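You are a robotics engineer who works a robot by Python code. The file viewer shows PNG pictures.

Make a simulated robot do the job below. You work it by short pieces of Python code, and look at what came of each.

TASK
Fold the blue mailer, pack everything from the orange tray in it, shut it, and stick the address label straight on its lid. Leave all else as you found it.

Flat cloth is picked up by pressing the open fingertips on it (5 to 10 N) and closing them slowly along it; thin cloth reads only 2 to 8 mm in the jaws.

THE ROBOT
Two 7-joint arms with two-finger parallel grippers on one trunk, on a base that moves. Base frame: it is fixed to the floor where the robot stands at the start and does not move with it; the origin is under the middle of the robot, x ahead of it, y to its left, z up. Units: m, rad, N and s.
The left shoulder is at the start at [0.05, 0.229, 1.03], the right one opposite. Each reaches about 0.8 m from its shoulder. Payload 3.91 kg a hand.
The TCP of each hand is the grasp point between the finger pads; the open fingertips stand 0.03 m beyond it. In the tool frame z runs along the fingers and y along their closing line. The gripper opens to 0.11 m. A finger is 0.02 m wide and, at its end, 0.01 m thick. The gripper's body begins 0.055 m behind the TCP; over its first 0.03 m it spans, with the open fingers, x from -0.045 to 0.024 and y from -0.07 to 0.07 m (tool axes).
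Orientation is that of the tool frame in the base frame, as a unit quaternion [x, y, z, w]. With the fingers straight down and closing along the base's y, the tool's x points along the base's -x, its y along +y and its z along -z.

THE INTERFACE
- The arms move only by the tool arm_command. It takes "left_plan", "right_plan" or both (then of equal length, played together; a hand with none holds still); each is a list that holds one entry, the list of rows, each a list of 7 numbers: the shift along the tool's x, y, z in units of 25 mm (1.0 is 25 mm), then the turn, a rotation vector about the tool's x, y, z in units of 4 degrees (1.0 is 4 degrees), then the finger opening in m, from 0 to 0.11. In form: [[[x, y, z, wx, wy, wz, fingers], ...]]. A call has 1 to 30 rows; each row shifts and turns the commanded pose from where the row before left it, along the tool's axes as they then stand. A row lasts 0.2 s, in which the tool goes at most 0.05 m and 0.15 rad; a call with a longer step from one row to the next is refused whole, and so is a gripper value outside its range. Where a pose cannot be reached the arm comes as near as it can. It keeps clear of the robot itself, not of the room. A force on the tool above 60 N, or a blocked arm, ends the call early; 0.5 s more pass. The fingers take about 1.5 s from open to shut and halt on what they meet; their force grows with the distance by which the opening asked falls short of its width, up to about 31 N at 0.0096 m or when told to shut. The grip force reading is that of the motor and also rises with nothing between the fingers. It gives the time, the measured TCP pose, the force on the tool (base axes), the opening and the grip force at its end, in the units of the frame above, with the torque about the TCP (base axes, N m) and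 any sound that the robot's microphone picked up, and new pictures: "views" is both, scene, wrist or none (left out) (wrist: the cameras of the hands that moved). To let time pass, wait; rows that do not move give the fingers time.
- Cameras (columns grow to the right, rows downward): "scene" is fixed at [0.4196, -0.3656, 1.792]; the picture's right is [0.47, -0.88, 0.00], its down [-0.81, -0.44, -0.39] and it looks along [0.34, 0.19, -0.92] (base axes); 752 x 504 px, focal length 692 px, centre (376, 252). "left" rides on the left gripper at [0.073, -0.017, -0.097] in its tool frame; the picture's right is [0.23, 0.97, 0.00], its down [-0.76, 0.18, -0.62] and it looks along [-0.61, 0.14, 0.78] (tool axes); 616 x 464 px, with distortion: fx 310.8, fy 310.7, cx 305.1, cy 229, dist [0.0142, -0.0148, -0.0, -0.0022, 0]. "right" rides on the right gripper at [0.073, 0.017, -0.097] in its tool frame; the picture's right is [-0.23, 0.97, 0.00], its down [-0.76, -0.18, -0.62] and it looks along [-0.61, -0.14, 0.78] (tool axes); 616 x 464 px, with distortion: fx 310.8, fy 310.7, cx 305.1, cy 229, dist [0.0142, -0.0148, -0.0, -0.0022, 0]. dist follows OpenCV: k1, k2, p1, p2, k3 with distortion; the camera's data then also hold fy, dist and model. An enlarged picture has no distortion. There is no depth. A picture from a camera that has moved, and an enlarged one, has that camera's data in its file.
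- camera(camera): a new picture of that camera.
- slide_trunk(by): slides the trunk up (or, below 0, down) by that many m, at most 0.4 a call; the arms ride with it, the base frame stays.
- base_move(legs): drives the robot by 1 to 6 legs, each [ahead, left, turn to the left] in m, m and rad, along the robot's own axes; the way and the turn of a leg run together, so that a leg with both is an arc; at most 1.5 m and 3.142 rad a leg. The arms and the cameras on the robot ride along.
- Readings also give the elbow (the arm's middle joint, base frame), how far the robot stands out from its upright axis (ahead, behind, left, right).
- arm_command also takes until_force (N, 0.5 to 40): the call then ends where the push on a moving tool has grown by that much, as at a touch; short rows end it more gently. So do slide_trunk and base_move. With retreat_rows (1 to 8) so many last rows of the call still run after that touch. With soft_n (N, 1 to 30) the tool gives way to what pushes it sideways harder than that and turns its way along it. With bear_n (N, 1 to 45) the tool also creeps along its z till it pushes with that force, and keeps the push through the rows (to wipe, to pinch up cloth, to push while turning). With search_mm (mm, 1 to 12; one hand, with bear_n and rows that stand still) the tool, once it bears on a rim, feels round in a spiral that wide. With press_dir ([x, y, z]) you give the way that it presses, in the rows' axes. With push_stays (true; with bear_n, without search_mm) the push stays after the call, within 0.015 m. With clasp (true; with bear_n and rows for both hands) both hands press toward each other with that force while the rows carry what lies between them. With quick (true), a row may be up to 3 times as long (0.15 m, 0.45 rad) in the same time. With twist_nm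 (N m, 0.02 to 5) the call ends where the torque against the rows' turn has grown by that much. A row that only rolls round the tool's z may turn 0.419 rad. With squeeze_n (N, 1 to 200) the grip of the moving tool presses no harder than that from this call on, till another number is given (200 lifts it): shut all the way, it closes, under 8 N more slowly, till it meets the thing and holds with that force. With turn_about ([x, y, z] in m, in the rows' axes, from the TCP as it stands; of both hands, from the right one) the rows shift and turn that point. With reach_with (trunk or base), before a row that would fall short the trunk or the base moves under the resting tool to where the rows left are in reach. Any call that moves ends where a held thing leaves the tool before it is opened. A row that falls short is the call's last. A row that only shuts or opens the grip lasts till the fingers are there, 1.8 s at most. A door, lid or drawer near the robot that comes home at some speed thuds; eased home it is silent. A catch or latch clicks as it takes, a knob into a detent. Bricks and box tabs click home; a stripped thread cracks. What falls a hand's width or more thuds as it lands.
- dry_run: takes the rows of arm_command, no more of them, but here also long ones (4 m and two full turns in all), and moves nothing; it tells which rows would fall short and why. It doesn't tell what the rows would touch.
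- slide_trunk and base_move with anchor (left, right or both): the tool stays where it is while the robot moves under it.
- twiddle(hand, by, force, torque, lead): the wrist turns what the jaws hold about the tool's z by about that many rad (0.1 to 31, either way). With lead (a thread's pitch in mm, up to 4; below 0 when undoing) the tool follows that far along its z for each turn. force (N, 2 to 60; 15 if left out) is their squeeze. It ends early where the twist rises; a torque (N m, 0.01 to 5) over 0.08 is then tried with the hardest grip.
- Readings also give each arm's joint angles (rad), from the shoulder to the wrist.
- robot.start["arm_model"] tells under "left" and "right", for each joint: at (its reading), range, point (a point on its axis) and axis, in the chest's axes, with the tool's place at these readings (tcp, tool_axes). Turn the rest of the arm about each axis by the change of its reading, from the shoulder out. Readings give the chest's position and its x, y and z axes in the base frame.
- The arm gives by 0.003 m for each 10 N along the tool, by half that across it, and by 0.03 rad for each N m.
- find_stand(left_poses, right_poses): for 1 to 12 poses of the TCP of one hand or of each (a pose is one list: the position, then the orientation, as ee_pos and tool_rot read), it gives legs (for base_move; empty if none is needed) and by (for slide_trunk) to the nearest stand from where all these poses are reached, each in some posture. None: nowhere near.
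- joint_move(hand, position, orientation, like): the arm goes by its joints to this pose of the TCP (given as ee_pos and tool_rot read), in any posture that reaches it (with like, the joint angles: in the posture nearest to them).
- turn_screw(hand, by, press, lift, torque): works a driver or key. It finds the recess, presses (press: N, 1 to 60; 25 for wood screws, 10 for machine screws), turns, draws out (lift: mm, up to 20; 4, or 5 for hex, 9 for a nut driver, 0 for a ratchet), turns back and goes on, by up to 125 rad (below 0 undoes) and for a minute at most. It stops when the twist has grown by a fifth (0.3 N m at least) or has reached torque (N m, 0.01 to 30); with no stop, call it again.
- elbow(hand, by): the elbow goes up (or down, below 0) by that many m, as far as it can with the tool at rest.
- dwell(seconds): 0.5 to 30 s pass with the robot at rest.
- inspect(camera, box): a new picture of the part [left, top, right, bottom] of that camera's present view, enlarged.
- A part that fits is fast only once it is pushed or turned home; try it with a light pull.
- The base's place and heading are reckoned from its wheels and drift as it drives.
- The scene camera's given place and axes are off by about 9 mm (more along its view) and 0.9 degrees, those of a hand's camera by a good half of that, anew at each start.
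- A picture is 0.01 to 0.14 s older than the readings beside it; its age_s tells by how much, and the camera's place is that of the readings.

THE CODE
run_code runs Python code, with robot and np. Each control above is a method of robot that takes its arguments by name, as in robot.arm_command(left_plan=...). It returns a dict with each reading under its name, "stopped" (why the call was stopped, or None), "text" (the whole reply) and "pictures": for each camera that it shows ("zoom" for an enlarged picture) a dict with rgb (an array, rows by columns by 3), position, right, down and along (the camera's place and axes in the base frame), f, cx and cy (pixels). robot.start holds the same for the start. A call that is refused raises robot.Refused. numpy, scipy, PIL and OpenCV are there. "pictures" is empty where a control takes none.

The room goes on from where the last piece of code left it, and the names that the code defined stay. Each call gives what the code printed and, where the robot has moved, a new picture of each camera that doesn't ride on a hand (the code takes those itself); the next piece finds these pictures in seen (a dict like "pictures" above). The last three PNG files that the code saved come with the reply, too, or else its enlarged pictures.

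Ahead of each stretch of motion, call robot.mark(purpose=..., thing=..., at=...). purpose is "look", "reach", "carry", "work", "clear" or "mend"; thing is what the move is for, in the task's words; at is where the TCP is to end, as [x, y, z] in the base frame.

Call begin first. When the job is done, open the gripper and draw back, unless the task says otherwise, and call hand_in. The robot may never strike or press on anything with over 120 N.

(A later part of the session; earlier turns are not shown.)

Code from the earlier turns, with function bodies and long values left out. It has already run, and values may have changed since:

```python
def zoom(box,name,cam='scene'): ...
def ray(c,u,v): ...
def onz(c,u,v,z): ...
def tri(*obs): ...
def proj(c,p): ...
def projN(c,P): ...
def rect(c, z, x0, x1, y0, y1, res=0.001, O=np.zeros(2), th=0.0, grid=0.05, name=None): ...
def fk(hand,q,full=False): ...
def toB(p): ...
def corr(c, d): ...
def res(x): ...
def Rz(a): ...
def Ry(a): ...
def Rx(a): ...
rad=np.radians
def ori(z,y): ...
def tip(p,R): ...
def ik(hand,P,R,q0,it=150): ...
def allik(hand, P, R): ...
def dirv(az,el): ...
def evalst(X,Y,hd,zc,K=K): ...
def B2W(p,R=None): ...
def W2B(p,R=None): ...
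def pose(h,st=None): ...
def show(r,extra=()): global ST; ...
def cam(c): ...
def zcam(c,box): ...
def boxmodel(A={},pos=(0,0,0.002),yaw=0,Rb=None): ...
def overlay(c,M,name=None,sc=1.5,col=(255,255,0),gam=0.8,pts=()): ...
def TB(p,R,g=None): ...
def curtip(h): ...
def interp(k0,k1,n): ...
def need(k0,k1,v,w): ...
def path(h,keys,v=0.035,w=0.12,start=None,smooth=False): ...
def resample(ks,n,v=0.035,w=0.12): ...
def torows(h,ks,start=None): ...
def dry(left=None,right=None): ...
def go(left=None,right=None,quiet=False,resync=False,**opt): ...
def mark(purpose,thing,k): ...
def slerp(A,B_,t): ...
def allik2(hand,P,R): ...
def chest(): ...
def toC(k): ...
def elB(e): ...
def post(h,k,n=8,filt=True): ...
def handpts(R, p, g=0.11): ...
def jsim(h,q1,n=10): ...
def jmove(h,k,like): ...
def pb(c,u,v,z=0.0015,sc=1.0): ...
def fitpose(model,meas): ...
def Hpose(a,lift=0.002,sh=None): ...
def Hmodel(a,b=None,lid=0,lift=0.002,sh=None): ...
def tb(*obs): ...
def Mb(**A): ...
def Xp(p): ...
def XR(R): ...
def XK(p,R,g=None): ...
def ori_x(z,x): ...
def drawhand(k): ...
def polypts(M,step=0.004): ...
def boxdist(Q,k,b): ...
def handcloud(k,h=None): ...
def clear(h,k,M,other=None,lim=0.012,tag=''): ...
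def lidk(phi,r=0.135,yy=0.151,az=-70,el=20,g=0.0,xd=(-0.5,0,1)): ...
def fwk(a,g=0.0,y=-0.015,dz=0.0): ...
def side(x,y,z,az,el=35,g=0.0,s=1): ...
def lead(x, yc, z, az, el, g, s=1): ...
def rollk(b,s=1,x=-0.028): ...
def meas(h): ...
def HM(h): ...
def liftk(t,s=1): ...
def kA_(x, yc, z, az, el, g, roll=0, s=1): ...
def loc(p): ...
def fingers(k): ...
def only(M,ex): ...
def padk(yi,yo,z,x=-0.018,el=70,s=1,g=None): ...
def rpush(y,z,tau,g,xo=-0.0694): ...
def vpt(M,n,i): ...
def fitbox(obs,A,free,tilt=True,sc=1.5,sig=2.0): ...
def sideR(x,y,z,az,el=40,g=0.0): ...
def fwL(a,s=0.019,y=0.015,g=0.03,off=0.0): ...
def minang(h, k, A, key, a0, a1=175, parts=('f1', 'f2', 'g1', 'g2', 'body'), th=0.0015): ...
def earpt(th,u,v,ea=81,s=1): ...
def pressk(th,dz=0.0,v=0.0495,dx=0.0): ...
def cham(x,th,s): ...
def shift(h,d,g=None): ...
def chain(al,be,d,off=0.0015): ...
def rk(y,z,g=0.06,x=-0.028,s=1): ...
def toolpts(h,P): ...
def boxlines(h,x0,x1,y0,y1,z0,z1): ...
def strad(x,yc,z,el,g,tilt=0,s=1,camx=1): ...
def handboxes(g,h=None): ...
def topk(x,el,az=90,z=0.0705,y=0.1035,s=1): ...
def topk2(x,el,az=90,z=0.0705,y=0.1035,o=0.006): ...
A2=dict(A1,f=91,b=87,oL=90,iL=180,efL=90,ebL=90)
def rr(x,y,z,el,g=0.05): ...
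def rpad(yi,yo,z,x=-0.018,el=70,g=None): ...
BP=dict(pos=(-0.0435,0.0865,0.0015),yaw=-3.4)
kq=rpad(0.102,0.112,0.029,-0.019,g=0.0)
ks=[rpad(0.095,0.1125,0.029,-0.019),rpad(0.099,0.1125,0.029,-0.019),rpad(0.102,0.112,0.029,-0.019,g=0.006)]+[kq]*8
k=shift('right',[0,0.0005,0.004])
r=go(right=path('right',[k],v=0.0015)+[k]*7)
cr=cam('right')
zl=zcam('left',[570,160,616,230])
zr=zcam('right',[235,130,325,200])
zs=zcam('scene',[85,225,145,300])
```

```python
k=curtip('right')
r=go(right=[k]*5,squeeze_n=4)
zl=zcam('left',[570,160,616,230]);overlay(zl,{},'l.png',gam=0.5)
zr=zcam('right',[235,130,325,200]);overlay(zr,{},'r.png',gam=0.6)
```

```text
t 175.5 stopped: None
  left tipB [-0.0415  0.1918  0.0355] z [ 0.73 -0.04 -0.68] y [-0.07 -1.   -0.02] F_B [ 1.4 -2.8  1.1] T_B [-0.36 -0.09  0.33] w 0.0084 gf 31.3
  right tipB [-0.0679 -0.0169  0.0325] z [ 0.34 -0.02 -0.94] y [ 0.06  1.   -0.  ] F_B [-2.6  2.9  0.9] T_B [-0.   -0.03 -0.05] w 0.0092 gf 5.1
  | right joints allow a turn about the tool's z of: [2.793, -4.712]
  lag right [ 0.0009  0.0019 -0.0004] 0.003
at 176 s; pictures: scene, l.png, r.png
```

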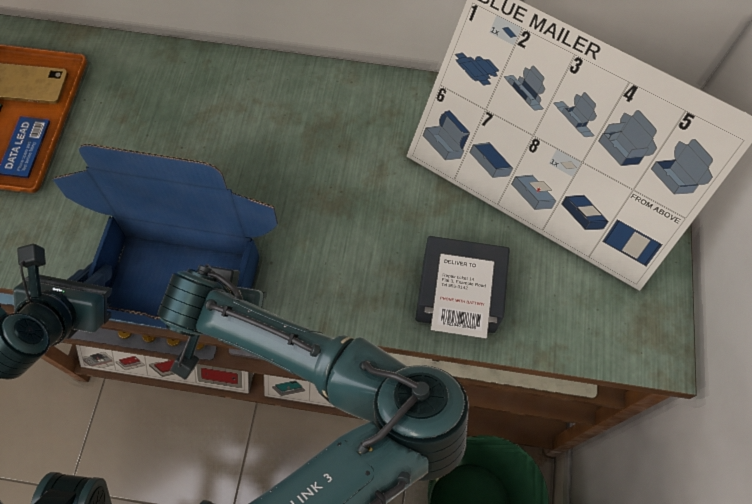

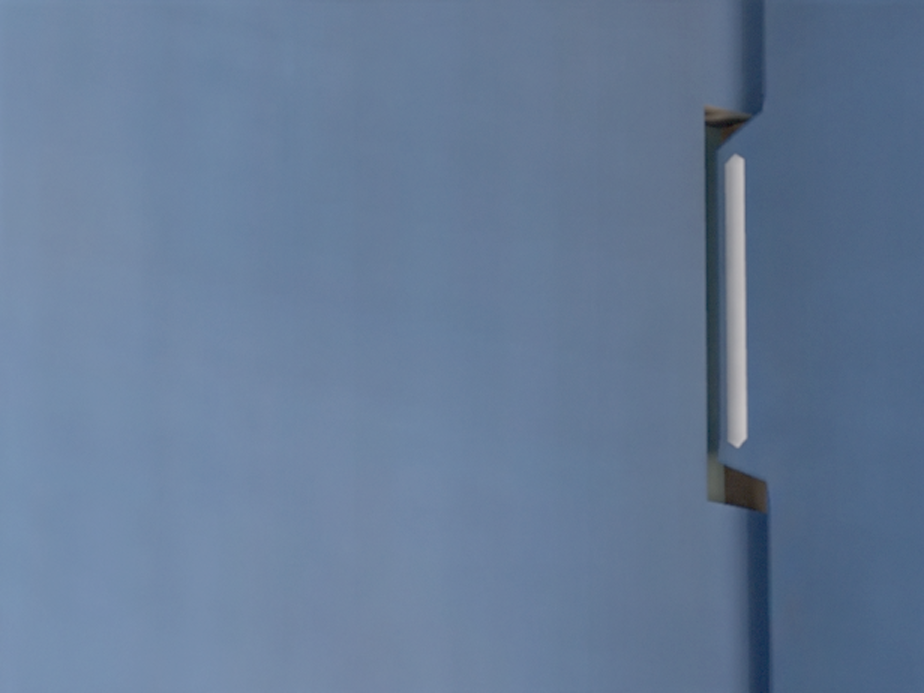

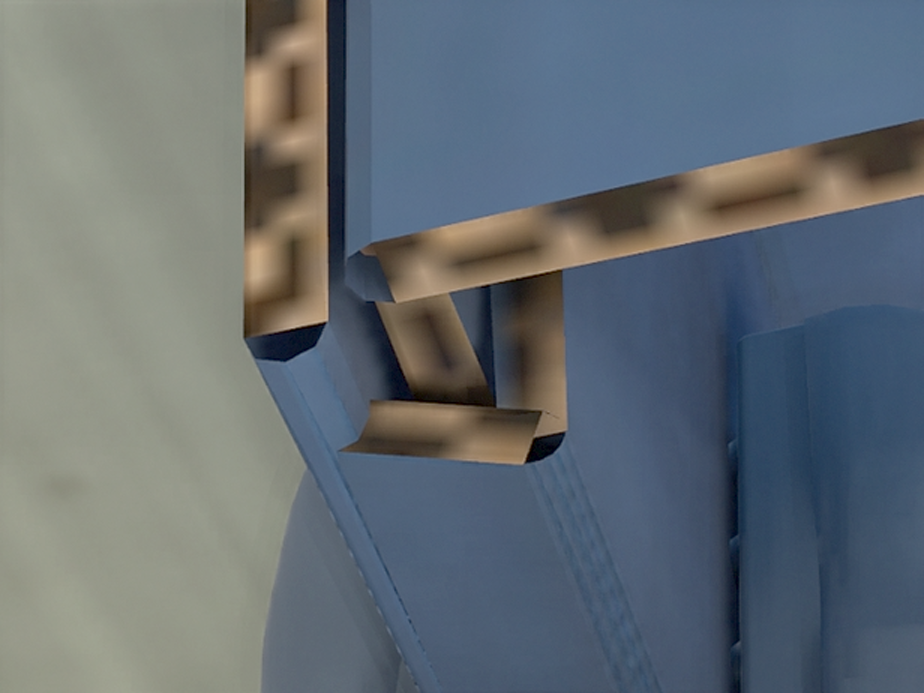

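```python
k=shift('right',[0,0.0005,0],0.016)
r=go(right=[k]*4)
zl=zcam('left',[570,160,616,230]);overlay(zl,{},'l.png',gam=0.5)
zr=zcam('right',[235,130,365,260]);overlay(zr,{},'r.png',gam=0.6)
```

```text
t 176.7 stopped: None
  left tipB [-0.0401  0.1921  0.0349] z [ 0.73 -0.04 -0.68] y [-0.08 -1.   -0.02] F_B [0.3 0.5 1.4] T_B [-0.39 -0.04  0.11] w 0.0084 gf 30.7
  right tipB [-0.0672 -0.019   0.0319] z [ 0.34 -0.02 -0.94] y [0.06 1.   0.  ] F_B [ 0.3 -0.   0.3] T_B [-0.01 -0.03  0.  ] w 0.0165 gf 0.1
  | right joints allow a turn about the tool's z of: [2.793, -4.712]
  lag right [ 0.0014 -0.0009 -0.0011] 0.004
at 177 s; pictures: scene, l.png, r.png
```

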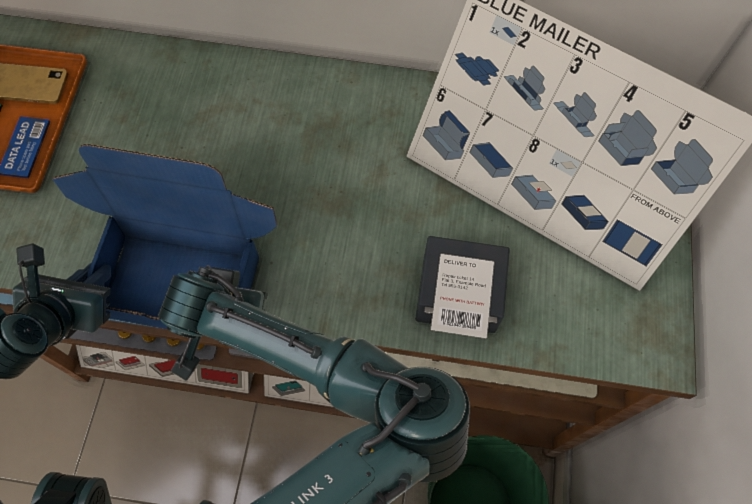

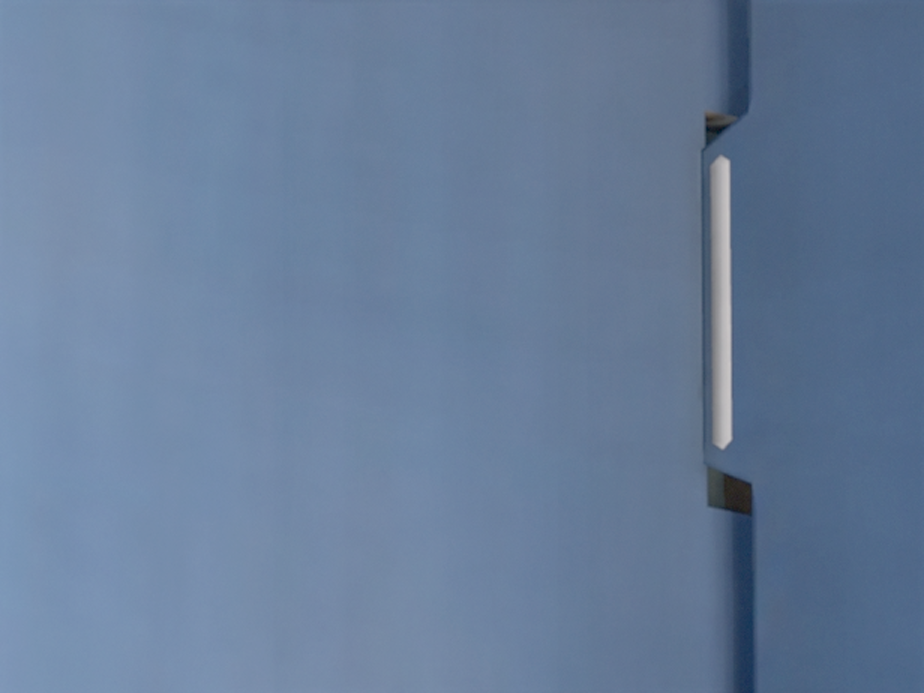

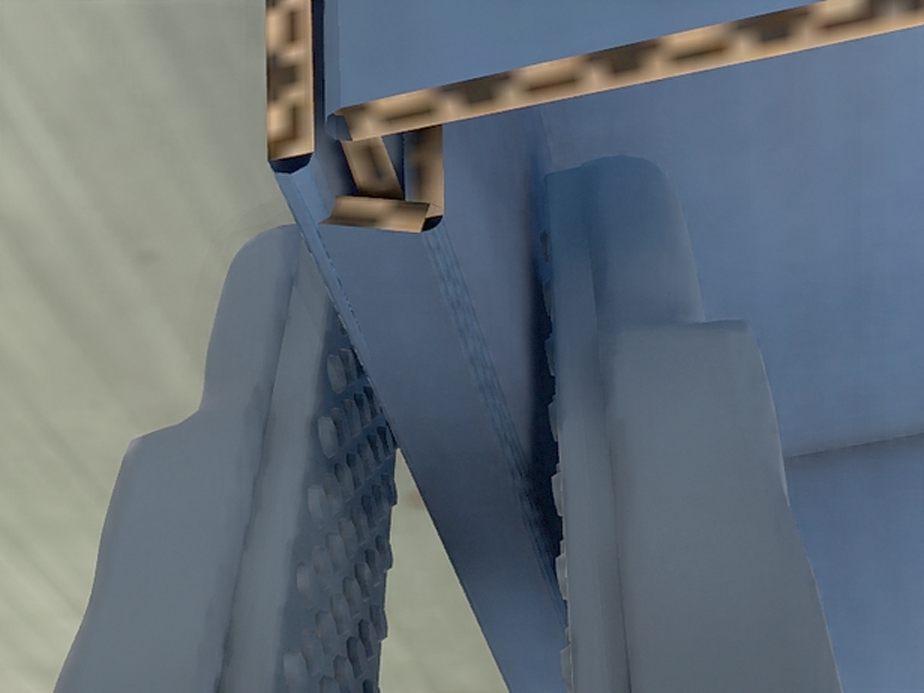

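```python
BPa=dict(pos=(-0.044,0.0868,0.0015),yaw=-3.6);BPb=dict(pos=(-0.012,0.088,0.0015),yaw=-2.5)
def tolocal(k): return (loc(k[0]),Rz(rad(-BP['yaw']))@k[1],k[2])
BP=dict(BPa);lL=tolocal(curtip('left'));lR=tolocal(curtip('right'));print(lL[0],lR[0])
lR1=(np.array([0.041,-0.1042,0.033]),ori_x(dirv(0,50),[-1,0,-1]),0.021)
pl=[];pr=[];n=8
for i,q in enumerate(interp((lR[0],lR[1],0.021),lR1,n)):
    t=(i+1)/n;BP=dict(pos=tuple(np.array(BPa['pos'])*(1-t)+t*np.array(BPb['pos'])),yaw=BPa['yaw']*(1-t)+t*BPb['yaw'])
    pl.append(XK(*lL));pr.append(XK(*q))
A3=dict(A2,f=87,oR=90,iR=180,efR=90,ebR=90);M3=Mb(**A3)
for z in(0.033,0.016): clear('right',XK([0.041,-0.1042,z],lR1[1],0.01),M3,pl[-1],0.012,'z %.3f'%z)
dry(left=pl,right=pr)
mark('carry','blue mailer',pr[-1])
r=go(left=pl,right=pr)
print(loc(meas('left')[0]),loc(meas('right')[0]))
zl=zcam('left',[570,160,616,230]);overlay(zl,{},'l.png',gam=0.5)
cr=cam('right');overlay(cr,M3,'r.png',gam=0.6)
zs=zcam('scene',[60,110,400,360]);overlay(zs,M3,'s.png',sc=1.5)
```

```text
[-0.0029  0.106   0.0363] [-0.0181 -0.1063  0.033 ]
z 0.033 bench 28 | f1-ebR 6, f1-oR 9, f1-iR 2, f2-ebR 4, f2-oR 1, f2-iR 8, g1-ebR 6, g1-oR 9, g1-iR 2, g2-ebR 4, g2-oR 1, g2-iR 8
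z 0.016 bench 11 | f1-floor 8, f1-ebR 6, f1-oR 9, f1-iR 2, f2-floor 8, f2-ebR 4, f2-oR 1, f2-iR 8, g1-efR 7, g1-ebR 6, g1-oR 9, g1-iR 2, g2-efR 6, g2-ebR 4, g2-oR 1, g2-iR 8, body-efR 5, body-oR 2, body-iR 2, cam-f 10, cam-efR 11
dry: every row is in reach
t 178.8 stopped: None
  left tipB [-0.0103  0.1938  0.0358] z [ 0.73 -0.04 -0.68] y [-0.07 -1.   -0.02] F_B [-0.7 -0.1  1.1] T_B [-0.4  -0.03 -0.12] w 0.0087 gf 31.3
  right tipB [ 0.0253 -0.0185  0.0331] z [ 0.64 -0.02 -0.77] y [0.04 1.   0.  ] F_B [ 0.  -0.4  0.9] T_B [-0.03  0.    0.01] w 0.0211 gf 0.1
  | left joints allow a turn about the tool's z of: [5.411, -1.047]
  | right joints allow a turn about the tool's z of: [2.793, -5.061]
[-0.0029  0.1058  0.0358] [ 0.0419 -0.1048  0.0331]
at 179 s; pictures: scene, l.png, r.png, s.png
```

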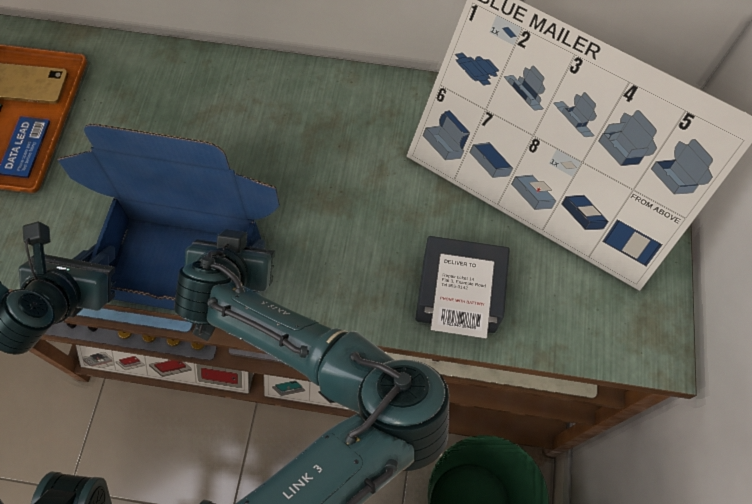

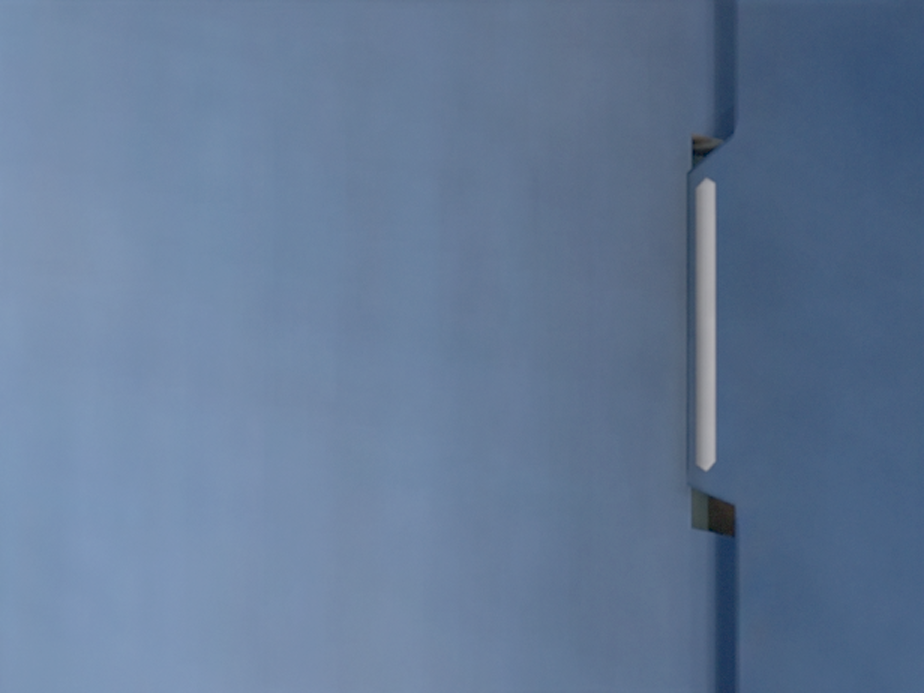

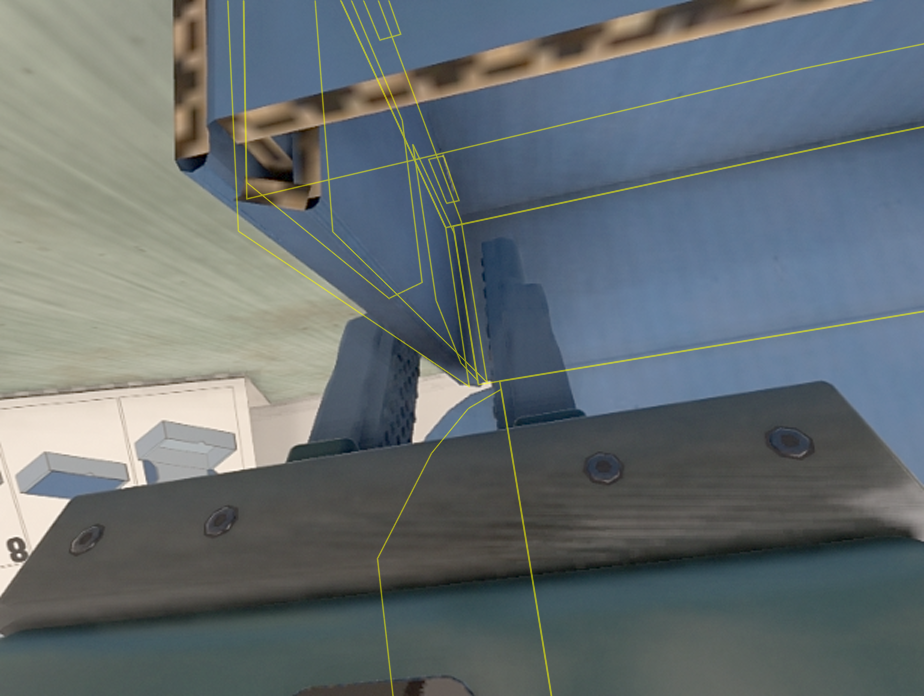

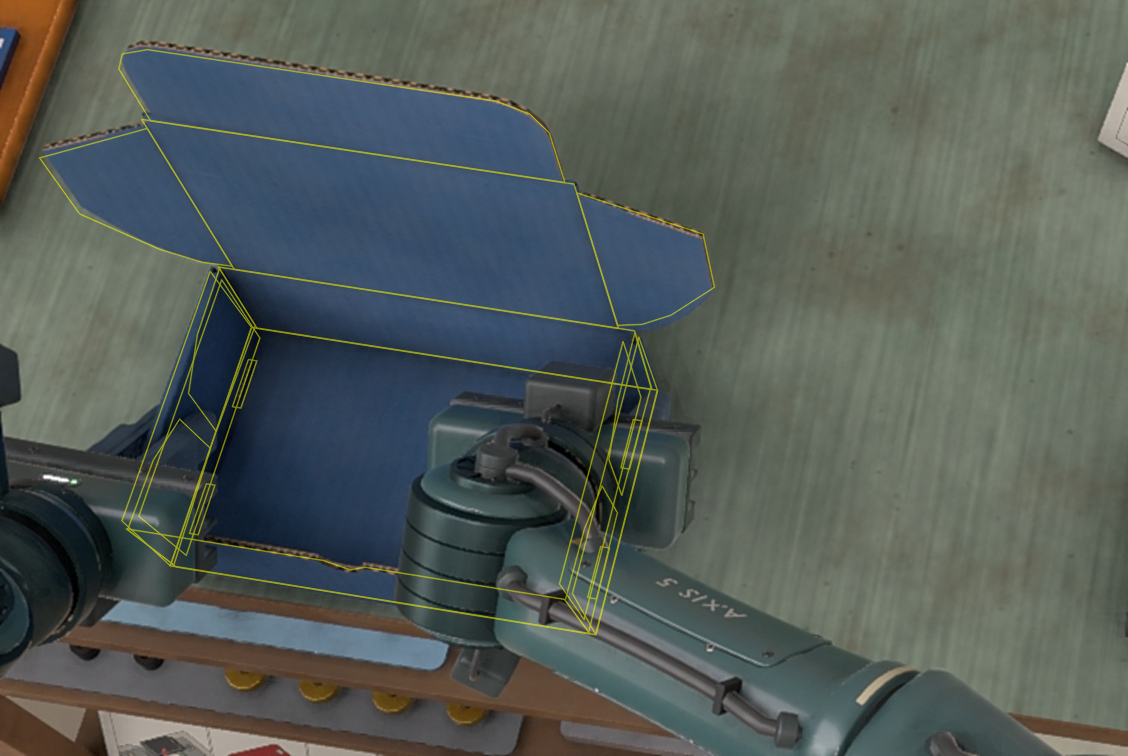

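```python
Rq=lR1[1]
ks=[XK([0.041,-0.1042,0.029],Rq,0.014),XK([0.041,-0.1042,0.025],Rq,0.008)]+[XK([0.041,-0.1042,0.023],Rq,0.0)]*4
kend=XK([0.041,-0.1042,-0.004],Rq,0.0)
mark('work','blue mailer right wall top',XK([0.041,-0.1042,0.016],Rq,0.0))
r=go(right=ks,squeeze_n=5)
r=go(right=path('right',[kend],v=0.002),until_force=32)
print(loc(meas('right')[0]),loc(curtip('right')[0]))
zl=zcam('left',[570,160,616,230]);overlay(zl,{},'l.png',gam=0.5)
cr=cam('right');overlay(cr,{},'r.png',gam=0.6)
```

```text
t 180.0 stopped: None
  left tipB [-0.0105  0.1943  0.0357] z [ 0.73 -0.04 -0.68] y [-0.07 -1.   -0.02] F_B [-0.1  0.9  1.8] T_B [-0.39 -0.   -0.08] w 0.0087 gf 30.8
  right tipB [ 0.0257 -0.0186  0.0245] z [ 0.64 -0.03 -0.76] y [ 0.05  1.   -0.  ] F_B [ 1.9 -2.6  3.1] T_B [ 0.   -0.04 -0.1 ] w 0.0103 gf 5.2
  | right joints allow a turn about the tool's z of: [2.793, -5.061]
  lag right [ 0.0013 -0.0006  0.0015] 0.004
t 183.4 stopped: stopped in row 14 (right hand): the force on the tool changed by as much as was asked; the commanded pose now lies on the row's line, as far along as the tool got
  left tipB [-0.0101  0.1943  0.0358] z [ 0.73 -0.04 -0.68] y [-0.07 -1.   -0.01] F_B [-0.8  2.   4.2] T_B [-0.19 -0.05 -0.01] w 0.0087 gf 31.2
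  right tipB [ 0.0259 -0.0182  0.0121] z [ 0.62 -0.02 -0.78] y [0.04 1.   0.01] F_B [ 0.8 -1.3  5.6] T_B [ 0.05  0.75 -0.05] w 0.0104 gf 5.5
  | right joints allow a turn about the tool's z of: [2.793, -5.061]
  | stopped in row 14 (right hand): the force on the tool changed by as much as was asked; the commanded pose now lies on the row's line, as far along as the tool got
[ 0.0425 -0.1044  0.0121] [ 0.0425 -0.1044  0.0121]
at 183 s; pictures: scene, l.png, r.png
```

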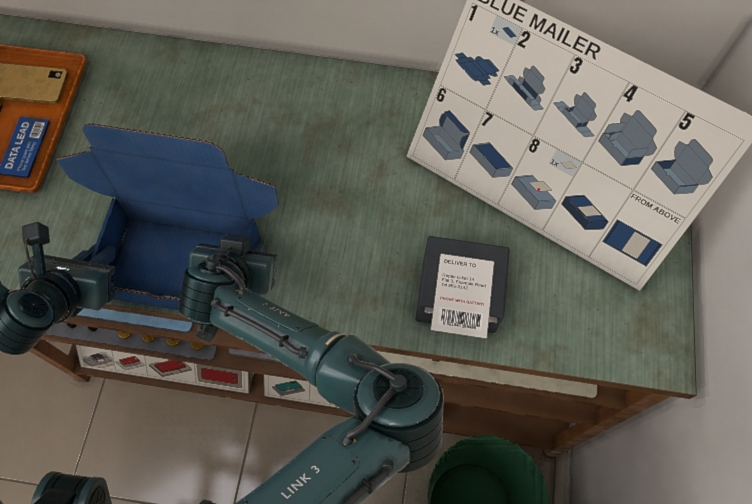

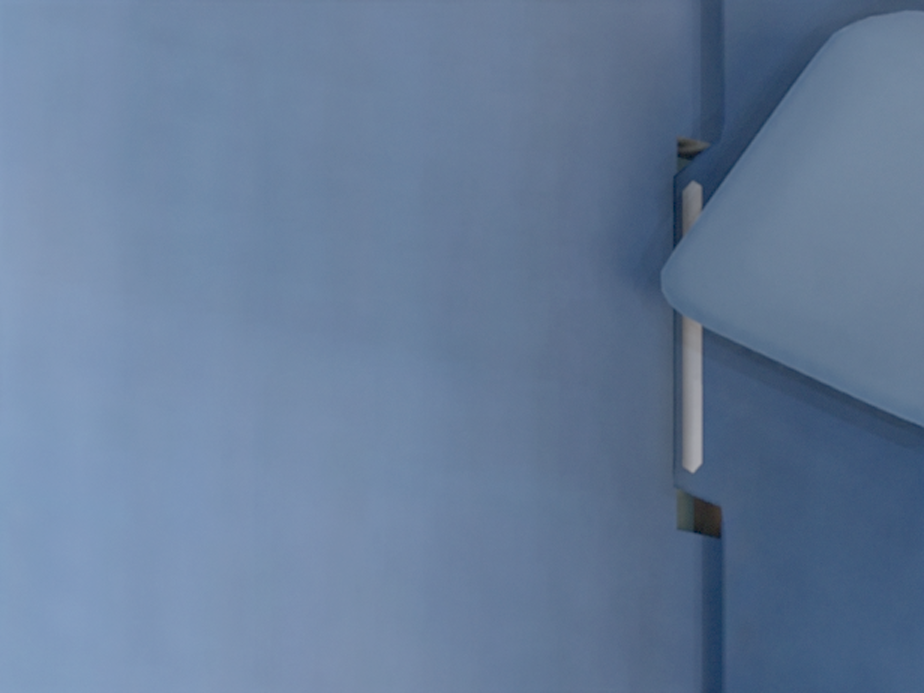

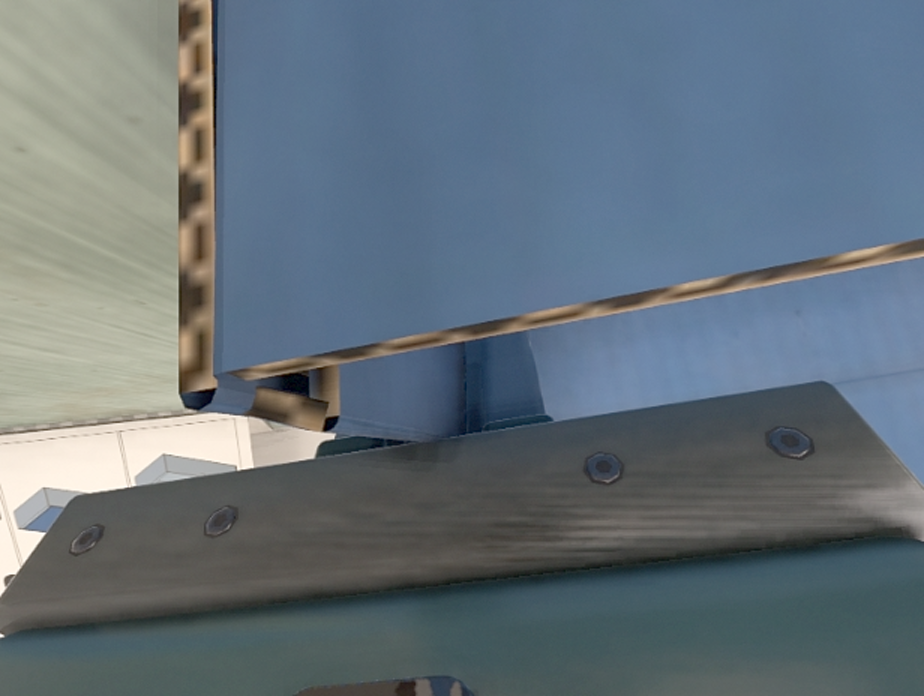

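```python
k0=curtip('right');k=shift('right',[0,0,-0.008],0.0)
r=go(right=[(k0[0],k0[1],0.0)]*3+path('right',[k],v=0.0015)+[k]*3,squeeze_n=20)
print(loc(meas('right')[0]),loc(curtip('right')[0]))
zl=zcam('left',[570,160,616,230]);overlay(zl,{},'l.png',gam=0.5)
cr=cam('right');overlay(cr,{},'r.png',gam=0.6)
```

```text
t 186.0 stopped: None
  left tipB [-0.0112  0.1943  0.0357] z [ 0.73 -0.03 -0.68] y [-0.06 -1.   -0.01] F_B [1.6 1.2 2.1] T_B [-0.18  0.06  0.14] w 0.0087 gf 30.9
  right tipB [ 0.026  -0.018   0.0118] z [ 0.62 -0.02 -0.78] y [0.05 1.   0.01] F_B [-0.3 -2.9 20.9] T_B [ 0.11  1.15 -0.04] w 0.0095 gf 18.7
  | right joints allow a turn about the tool's z of: [2.793, -5.061]
  lag right [0.0001 0.0003 0.0077] 0.006
[ 0.0426 -0.1043  0.0118] [ 0.0425 -0.1044  0.0041]
at 186 s; pictures: scene, l.png, r.png
```

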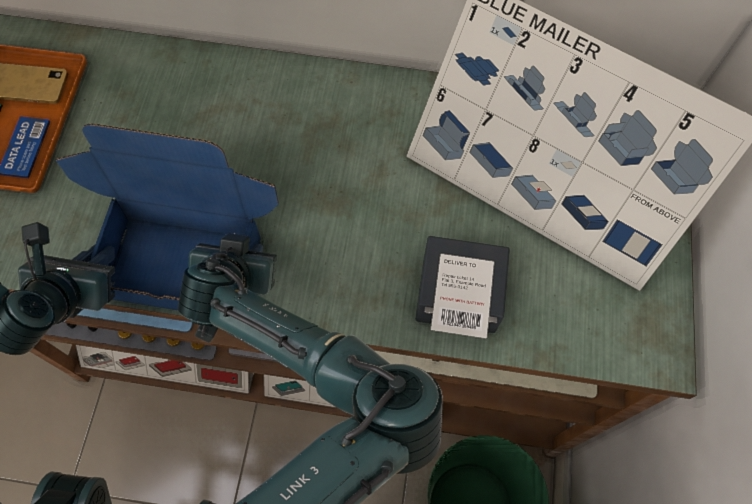

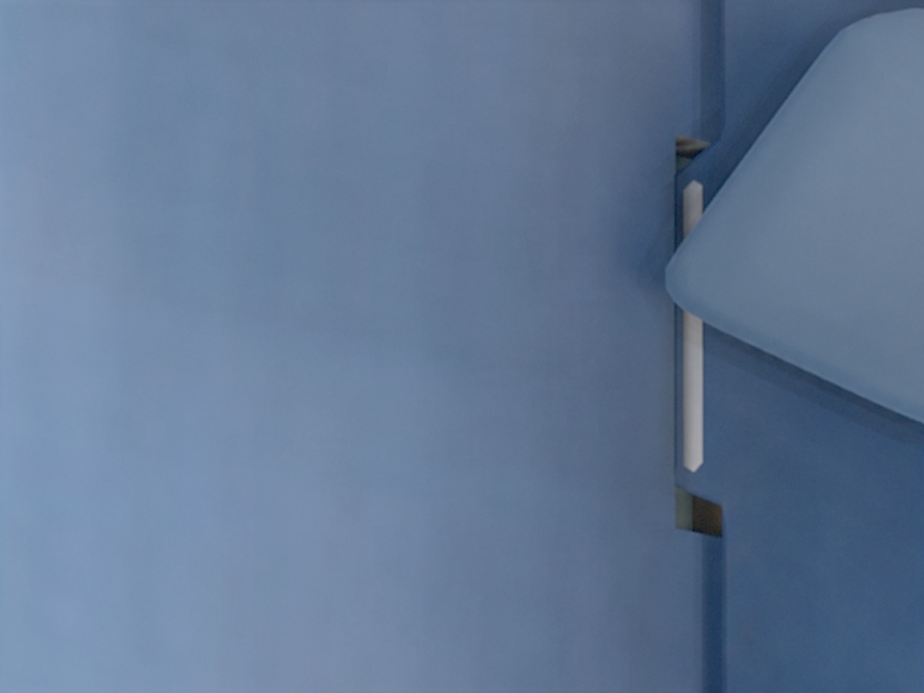

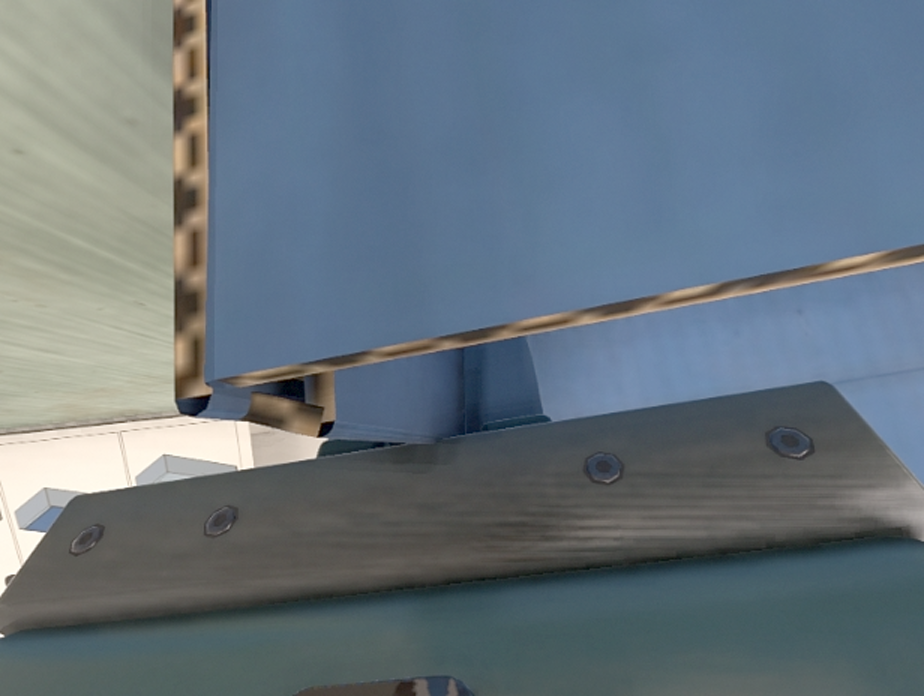

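```python
p,R,g=tolocal(curtip('right'));c=np.array([p[0],-0.1045,0.058]);Q=Rx(rad(-3))
k=XK(c+Q@(p-c)+[0,0.0005,0],Q@R,0.0)
r=go(right=interp(curtip('right'),k,3)+[k]*5,squeeze_n=200)
print(loc(meas('right')[0]),loc(curtip('right')[0]))
zl=zcam('left',[570,160,616,230]);overlay(zl,{},'l.png',gam=0.5)
cr=cam('right');overlay(cr,{},'r.png',gam=0.6)
```

```text
t 187.7 stopped: None
  left tipB [-0.0115  0.1943  0.0357] z [ 0.73 -0.03 -0.68] y [-0.06 -1.   -0.01] F_B [0.  2.  1.4] T_B [-0.21  0.06  0.11] w 0.0087 gf 31.1
  right tipB [ 0.0268 -0.018   0.0132] z [ 0.63 -0.04 -0.78] y [ 0.04  1.   -0.02] F_B [ 0.4 -2.6 19.5] T_B [0.72 1.13 0.08] w 0.009 gf 30.4
  | right joints allow a turn about the tool's z of: [2.793, -5.061]
  lag right [0.0007 0.002  0.0089] 0.023
[ 0.0434 -0.1042  0.0132] [ 0.0425 -0.1067  0.0042]
at 188 s; pictures: scene, l.png, r.png
```

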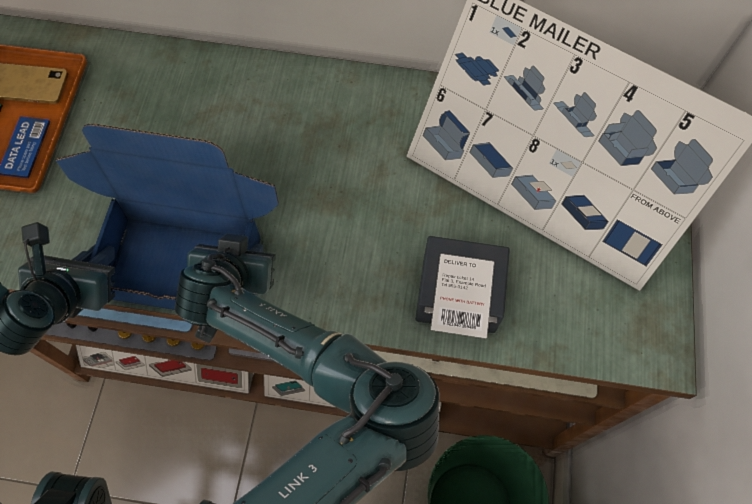

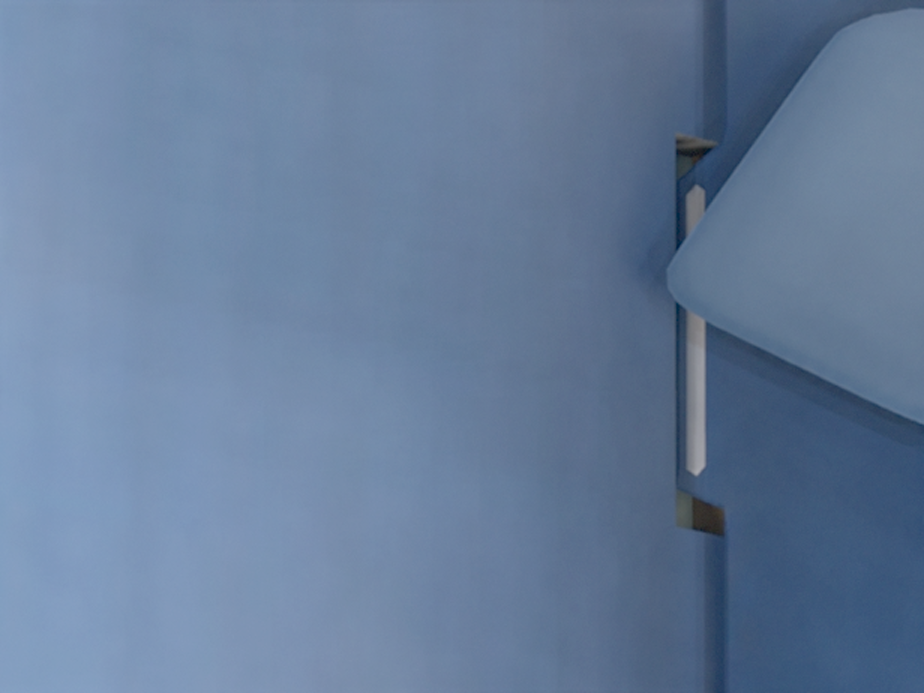

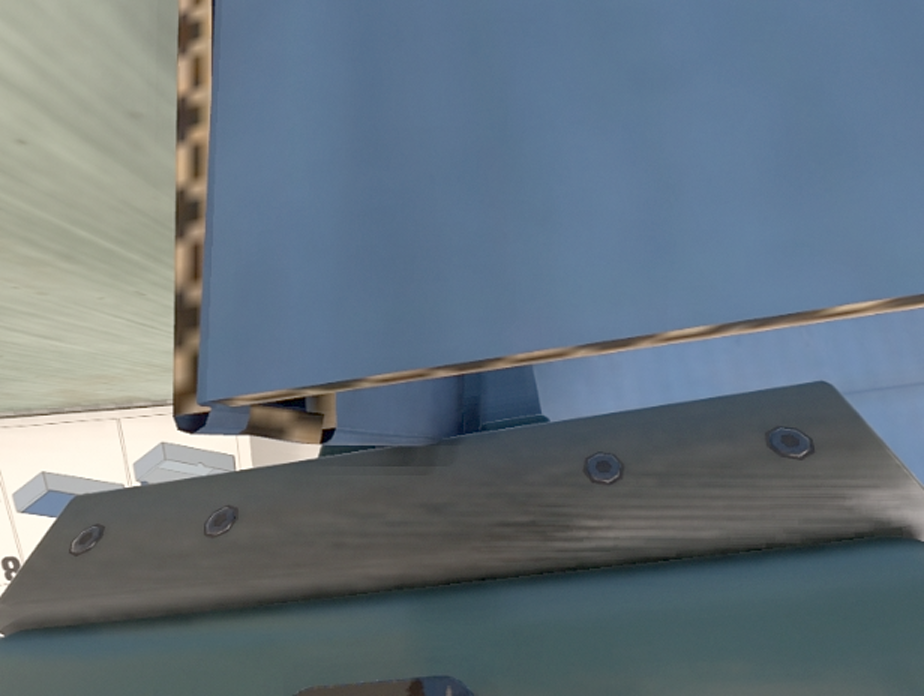

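```python
k=shift('right',[0,0,-0.006],0.0)
r=go(right=[curtip('right')]*2+path('right',[k],v=0.0015)+[k]*3,squeeze_n=12)
print(loc(meas('right')[0]),loc(curtip('right')[0]))
zl=zcam('left',[570,160,616,230]);overlay(zl,{},'l.png',gam=0.5)
cr=cam('right');overlay(cr,{},'r.png',gam=0.6)
```

```text
t 189.6 stopped: None
  left tipB [-0.0116  0.1943  0.0357] z [ 0.73 -0.03 -0.68] y [-0.06 -1.   -0.01] F_B [0.8 2.1 0.7] T_B [-0.15  0.17  0.16] w 0.0087 gf 31.3
  right tipB [ 0.0274 -0.019   0.0116] z [ 0.63 -0.05 -0.78] y [ 0.04  1.   -0.03] F_B [-2.7 -4.1 28.6] T_B [ 0.44  1.06 -0.05] w 0.0095 gf 12.6
  | right joints allow a turn about the tool's z of: [2.793, -5.061]
  | heard: click, click
  lag right [0.0012 0.0011 0.0132] 0.02
[ 0.044  -0.1052  0.0116] [ 0.0425 -0.1067 -0.0018]
at 190 s; pictures: scene, l.png, r.png
```

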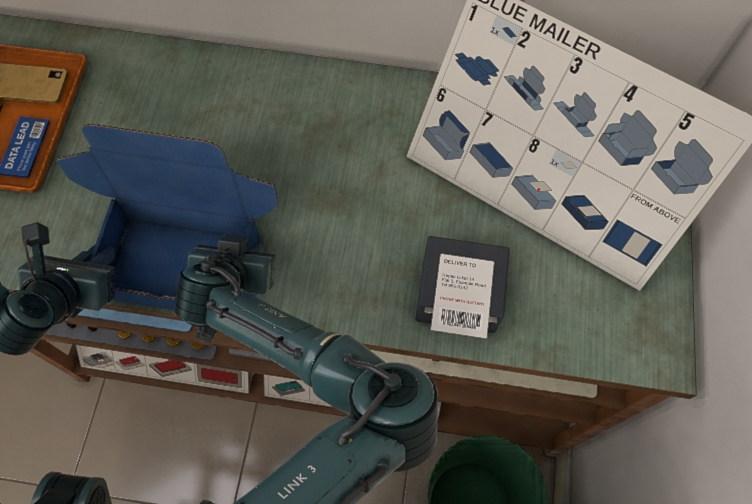

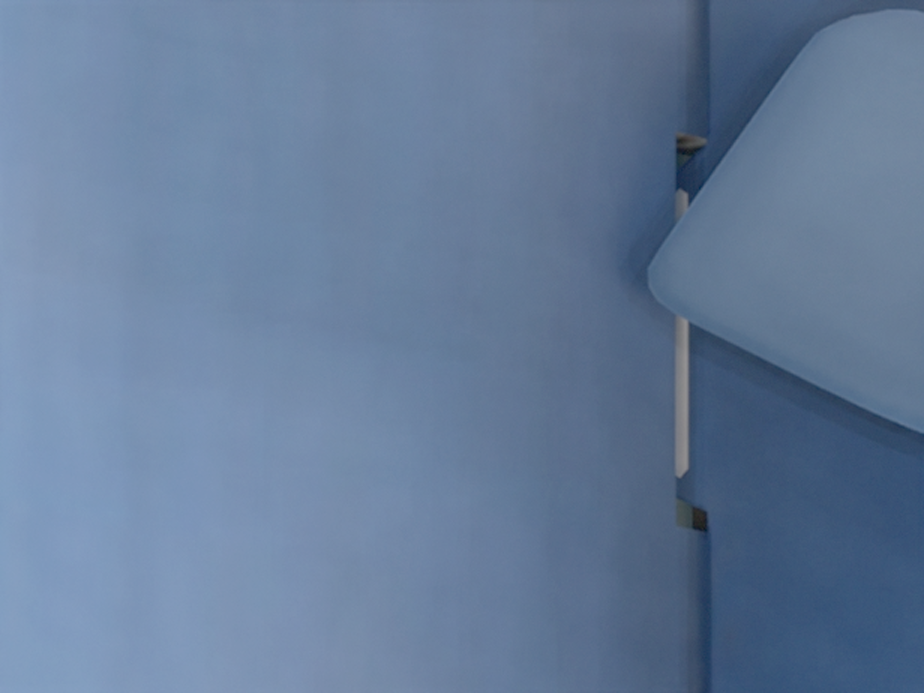

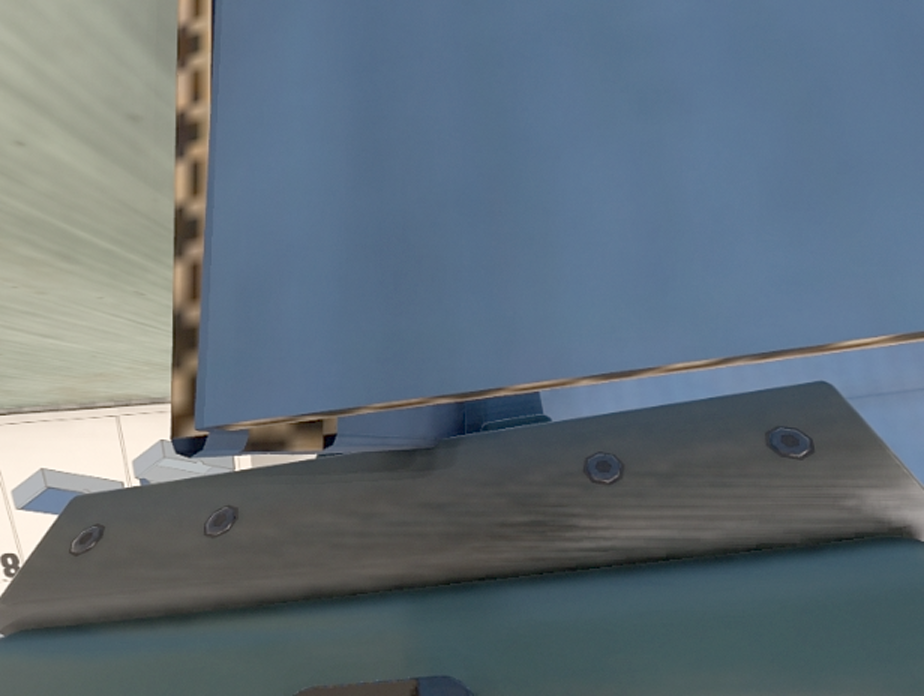

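```python
p,R,g=tolocal(curtip('right'));kRh=XK([0.043,-0.1048,0.008],Rx(rad(2))@R,0.0)
mark('work','blue mailer left wall top',strad(0.047,0.107,0.018,48,0.0,3))
r=go(right=interp(curtip('right'),kRh,2),squeeze_n=200,quiet=True)
k0=shift('left',[0,-0.0008,0],0.02)
kS=strad(0.047,0.1055,0.031,48,0.021,3)
r=go(left=[k0,k0,k0]+interp(k0,kS,5))
print(loc(meas('left')[0]),loc(meas('right')[0]))
M3=Mb(**A3);cl=cam('left');overlay(cl,M3,'l.png',gam=0.6)
zs=zcam('scene',[85,205,165,300]);overlay(zs,{},'s.png',gam=0.5)
```

```text
lag right [0.0007 0.0001 0.0034] 0.016
t 192.9 stopped: None
  left tipB [0.0342 0.1901 0.0306] z [ 0.66 -0.01 -0.75] y [-0.05 -1.   -0.03] F_B [-5.1 -0.3  5.9] T_B [0.07 0.32 0.01] w 0.0207 gf 0.6
  right tipB [ 0.0285 -0.0215  0.0123] z [ 0.63 -0.06 -0.78] y [ 0.08  1.   -0.01] F_B [ 4.9 -0.2  8.4] T_B [ 0.09  0.74 -1.21] w 0.0089 gf 31.1
  | left joints allow a turn about the tool's z of: [5.236, -1.571]
  lag left [-0.005  -0.0006 -0.0001] 0.025
[0.0417 0.104  0.0306] [ 0.0452 -0.1076  0.0123]
at 193 s; pictures: scene, l.png, s.png
```

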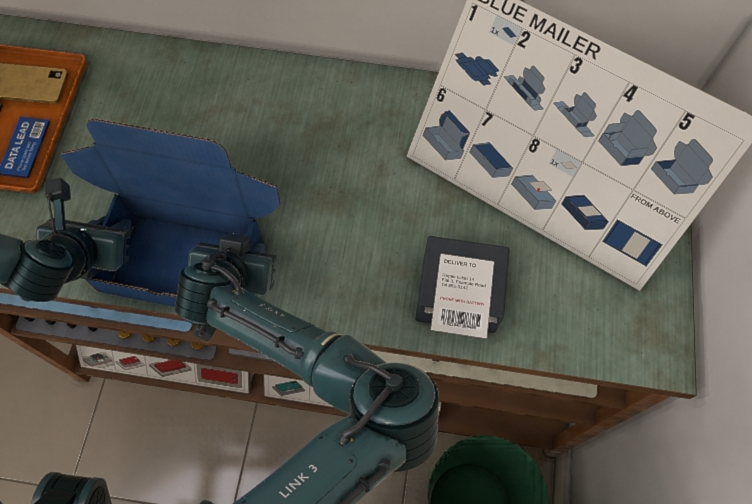

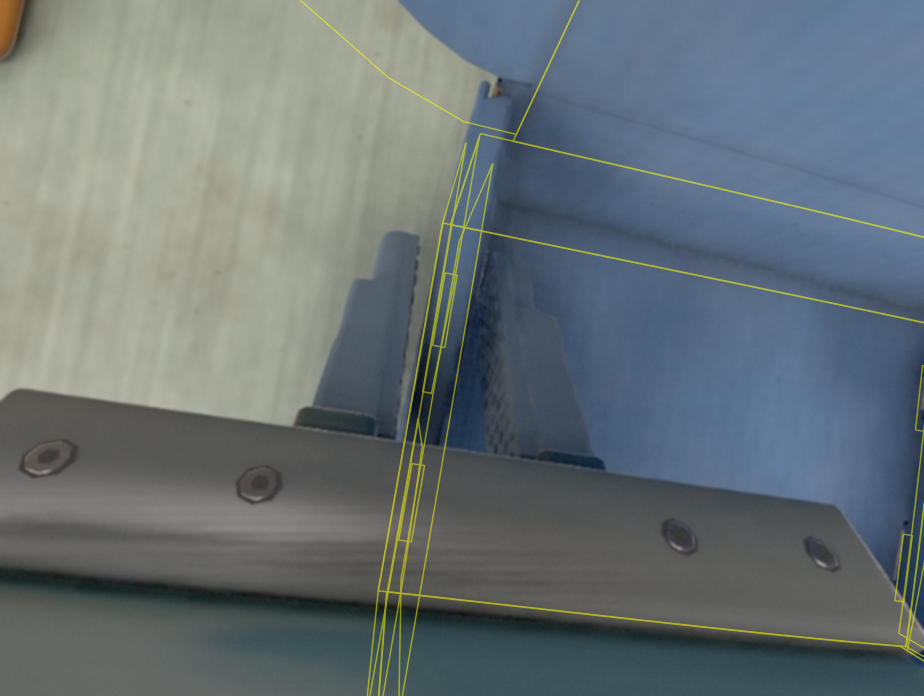

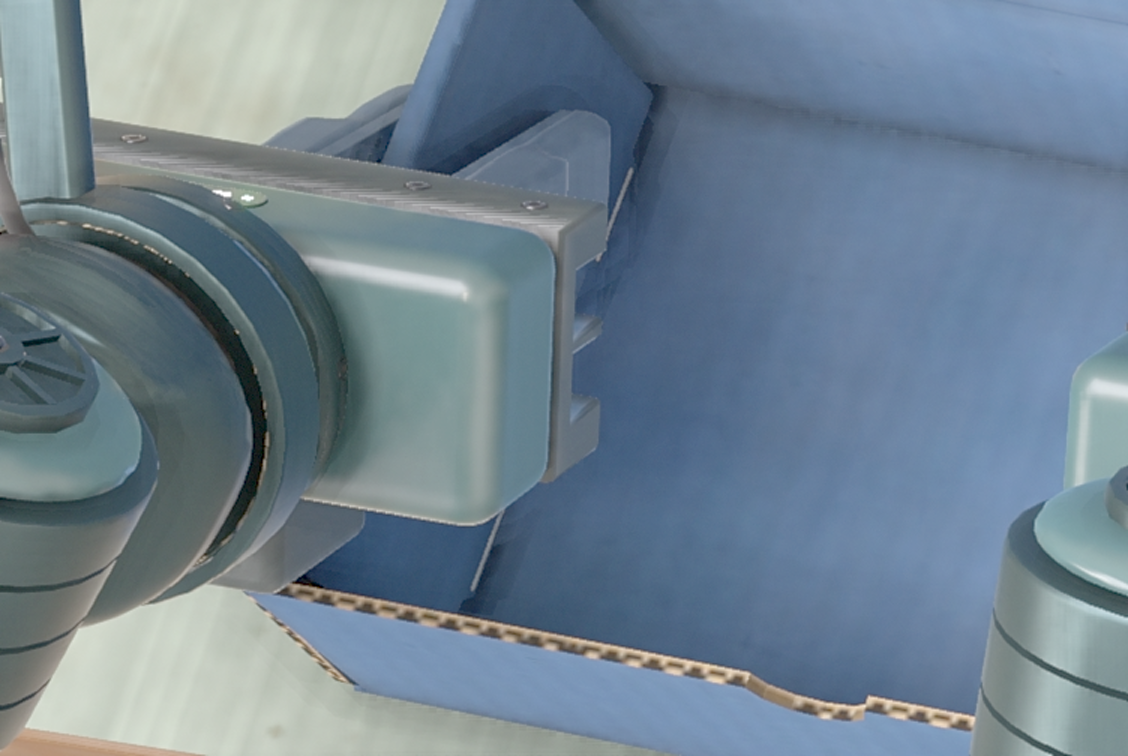

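```python
k1=strad(0.046,0.1055,0.040,48,0.018,3);k2=strad(0.046,0.1066,0.039,48,0.0,3)
r=go(left=interp(curtip('left'),k1,2)+[strad(0.046,0.106,0.039,48,0.010,3)]+[k2]*8,squeeze_n=200)
print(loc(meas('left')[0]),loc(meas('right')[0]))
zs=zcam('scene',[85,205,165,300]);overlay(zs,{},'s.png',gam=0.5)
```

```text
t 195.9 stopped: None
  left tipB [0.0383 0.1934 0.0385] z [ 0.67 -0.02 -0.75] y [-0.05 -1.   -0.03] F_B [-0.1  2.6  1.5] T_B [-0.4   0.12 -0.27] w 0.0083 gf 30.8
  right tipB [ 0.0276 -0.0179  0.0119] z [ 0.63 -0.04 -0.78] y [ 0.04  1.   -0.01] F_B [1.8 0.  9. ] T_B [ 0.14  0.75 -0.14] w 0.0088 gf 31.0
  | left joints allow a turn about the tool's z of: [5.236, -1.571]
  lag left [-0.0002  0.0017 -0.0004] 0.028
[0.0456 0.1075 0.0385] [ 0.0441 -0.1041  0.0119]
at 196 s; pictures: scene, s.png
```

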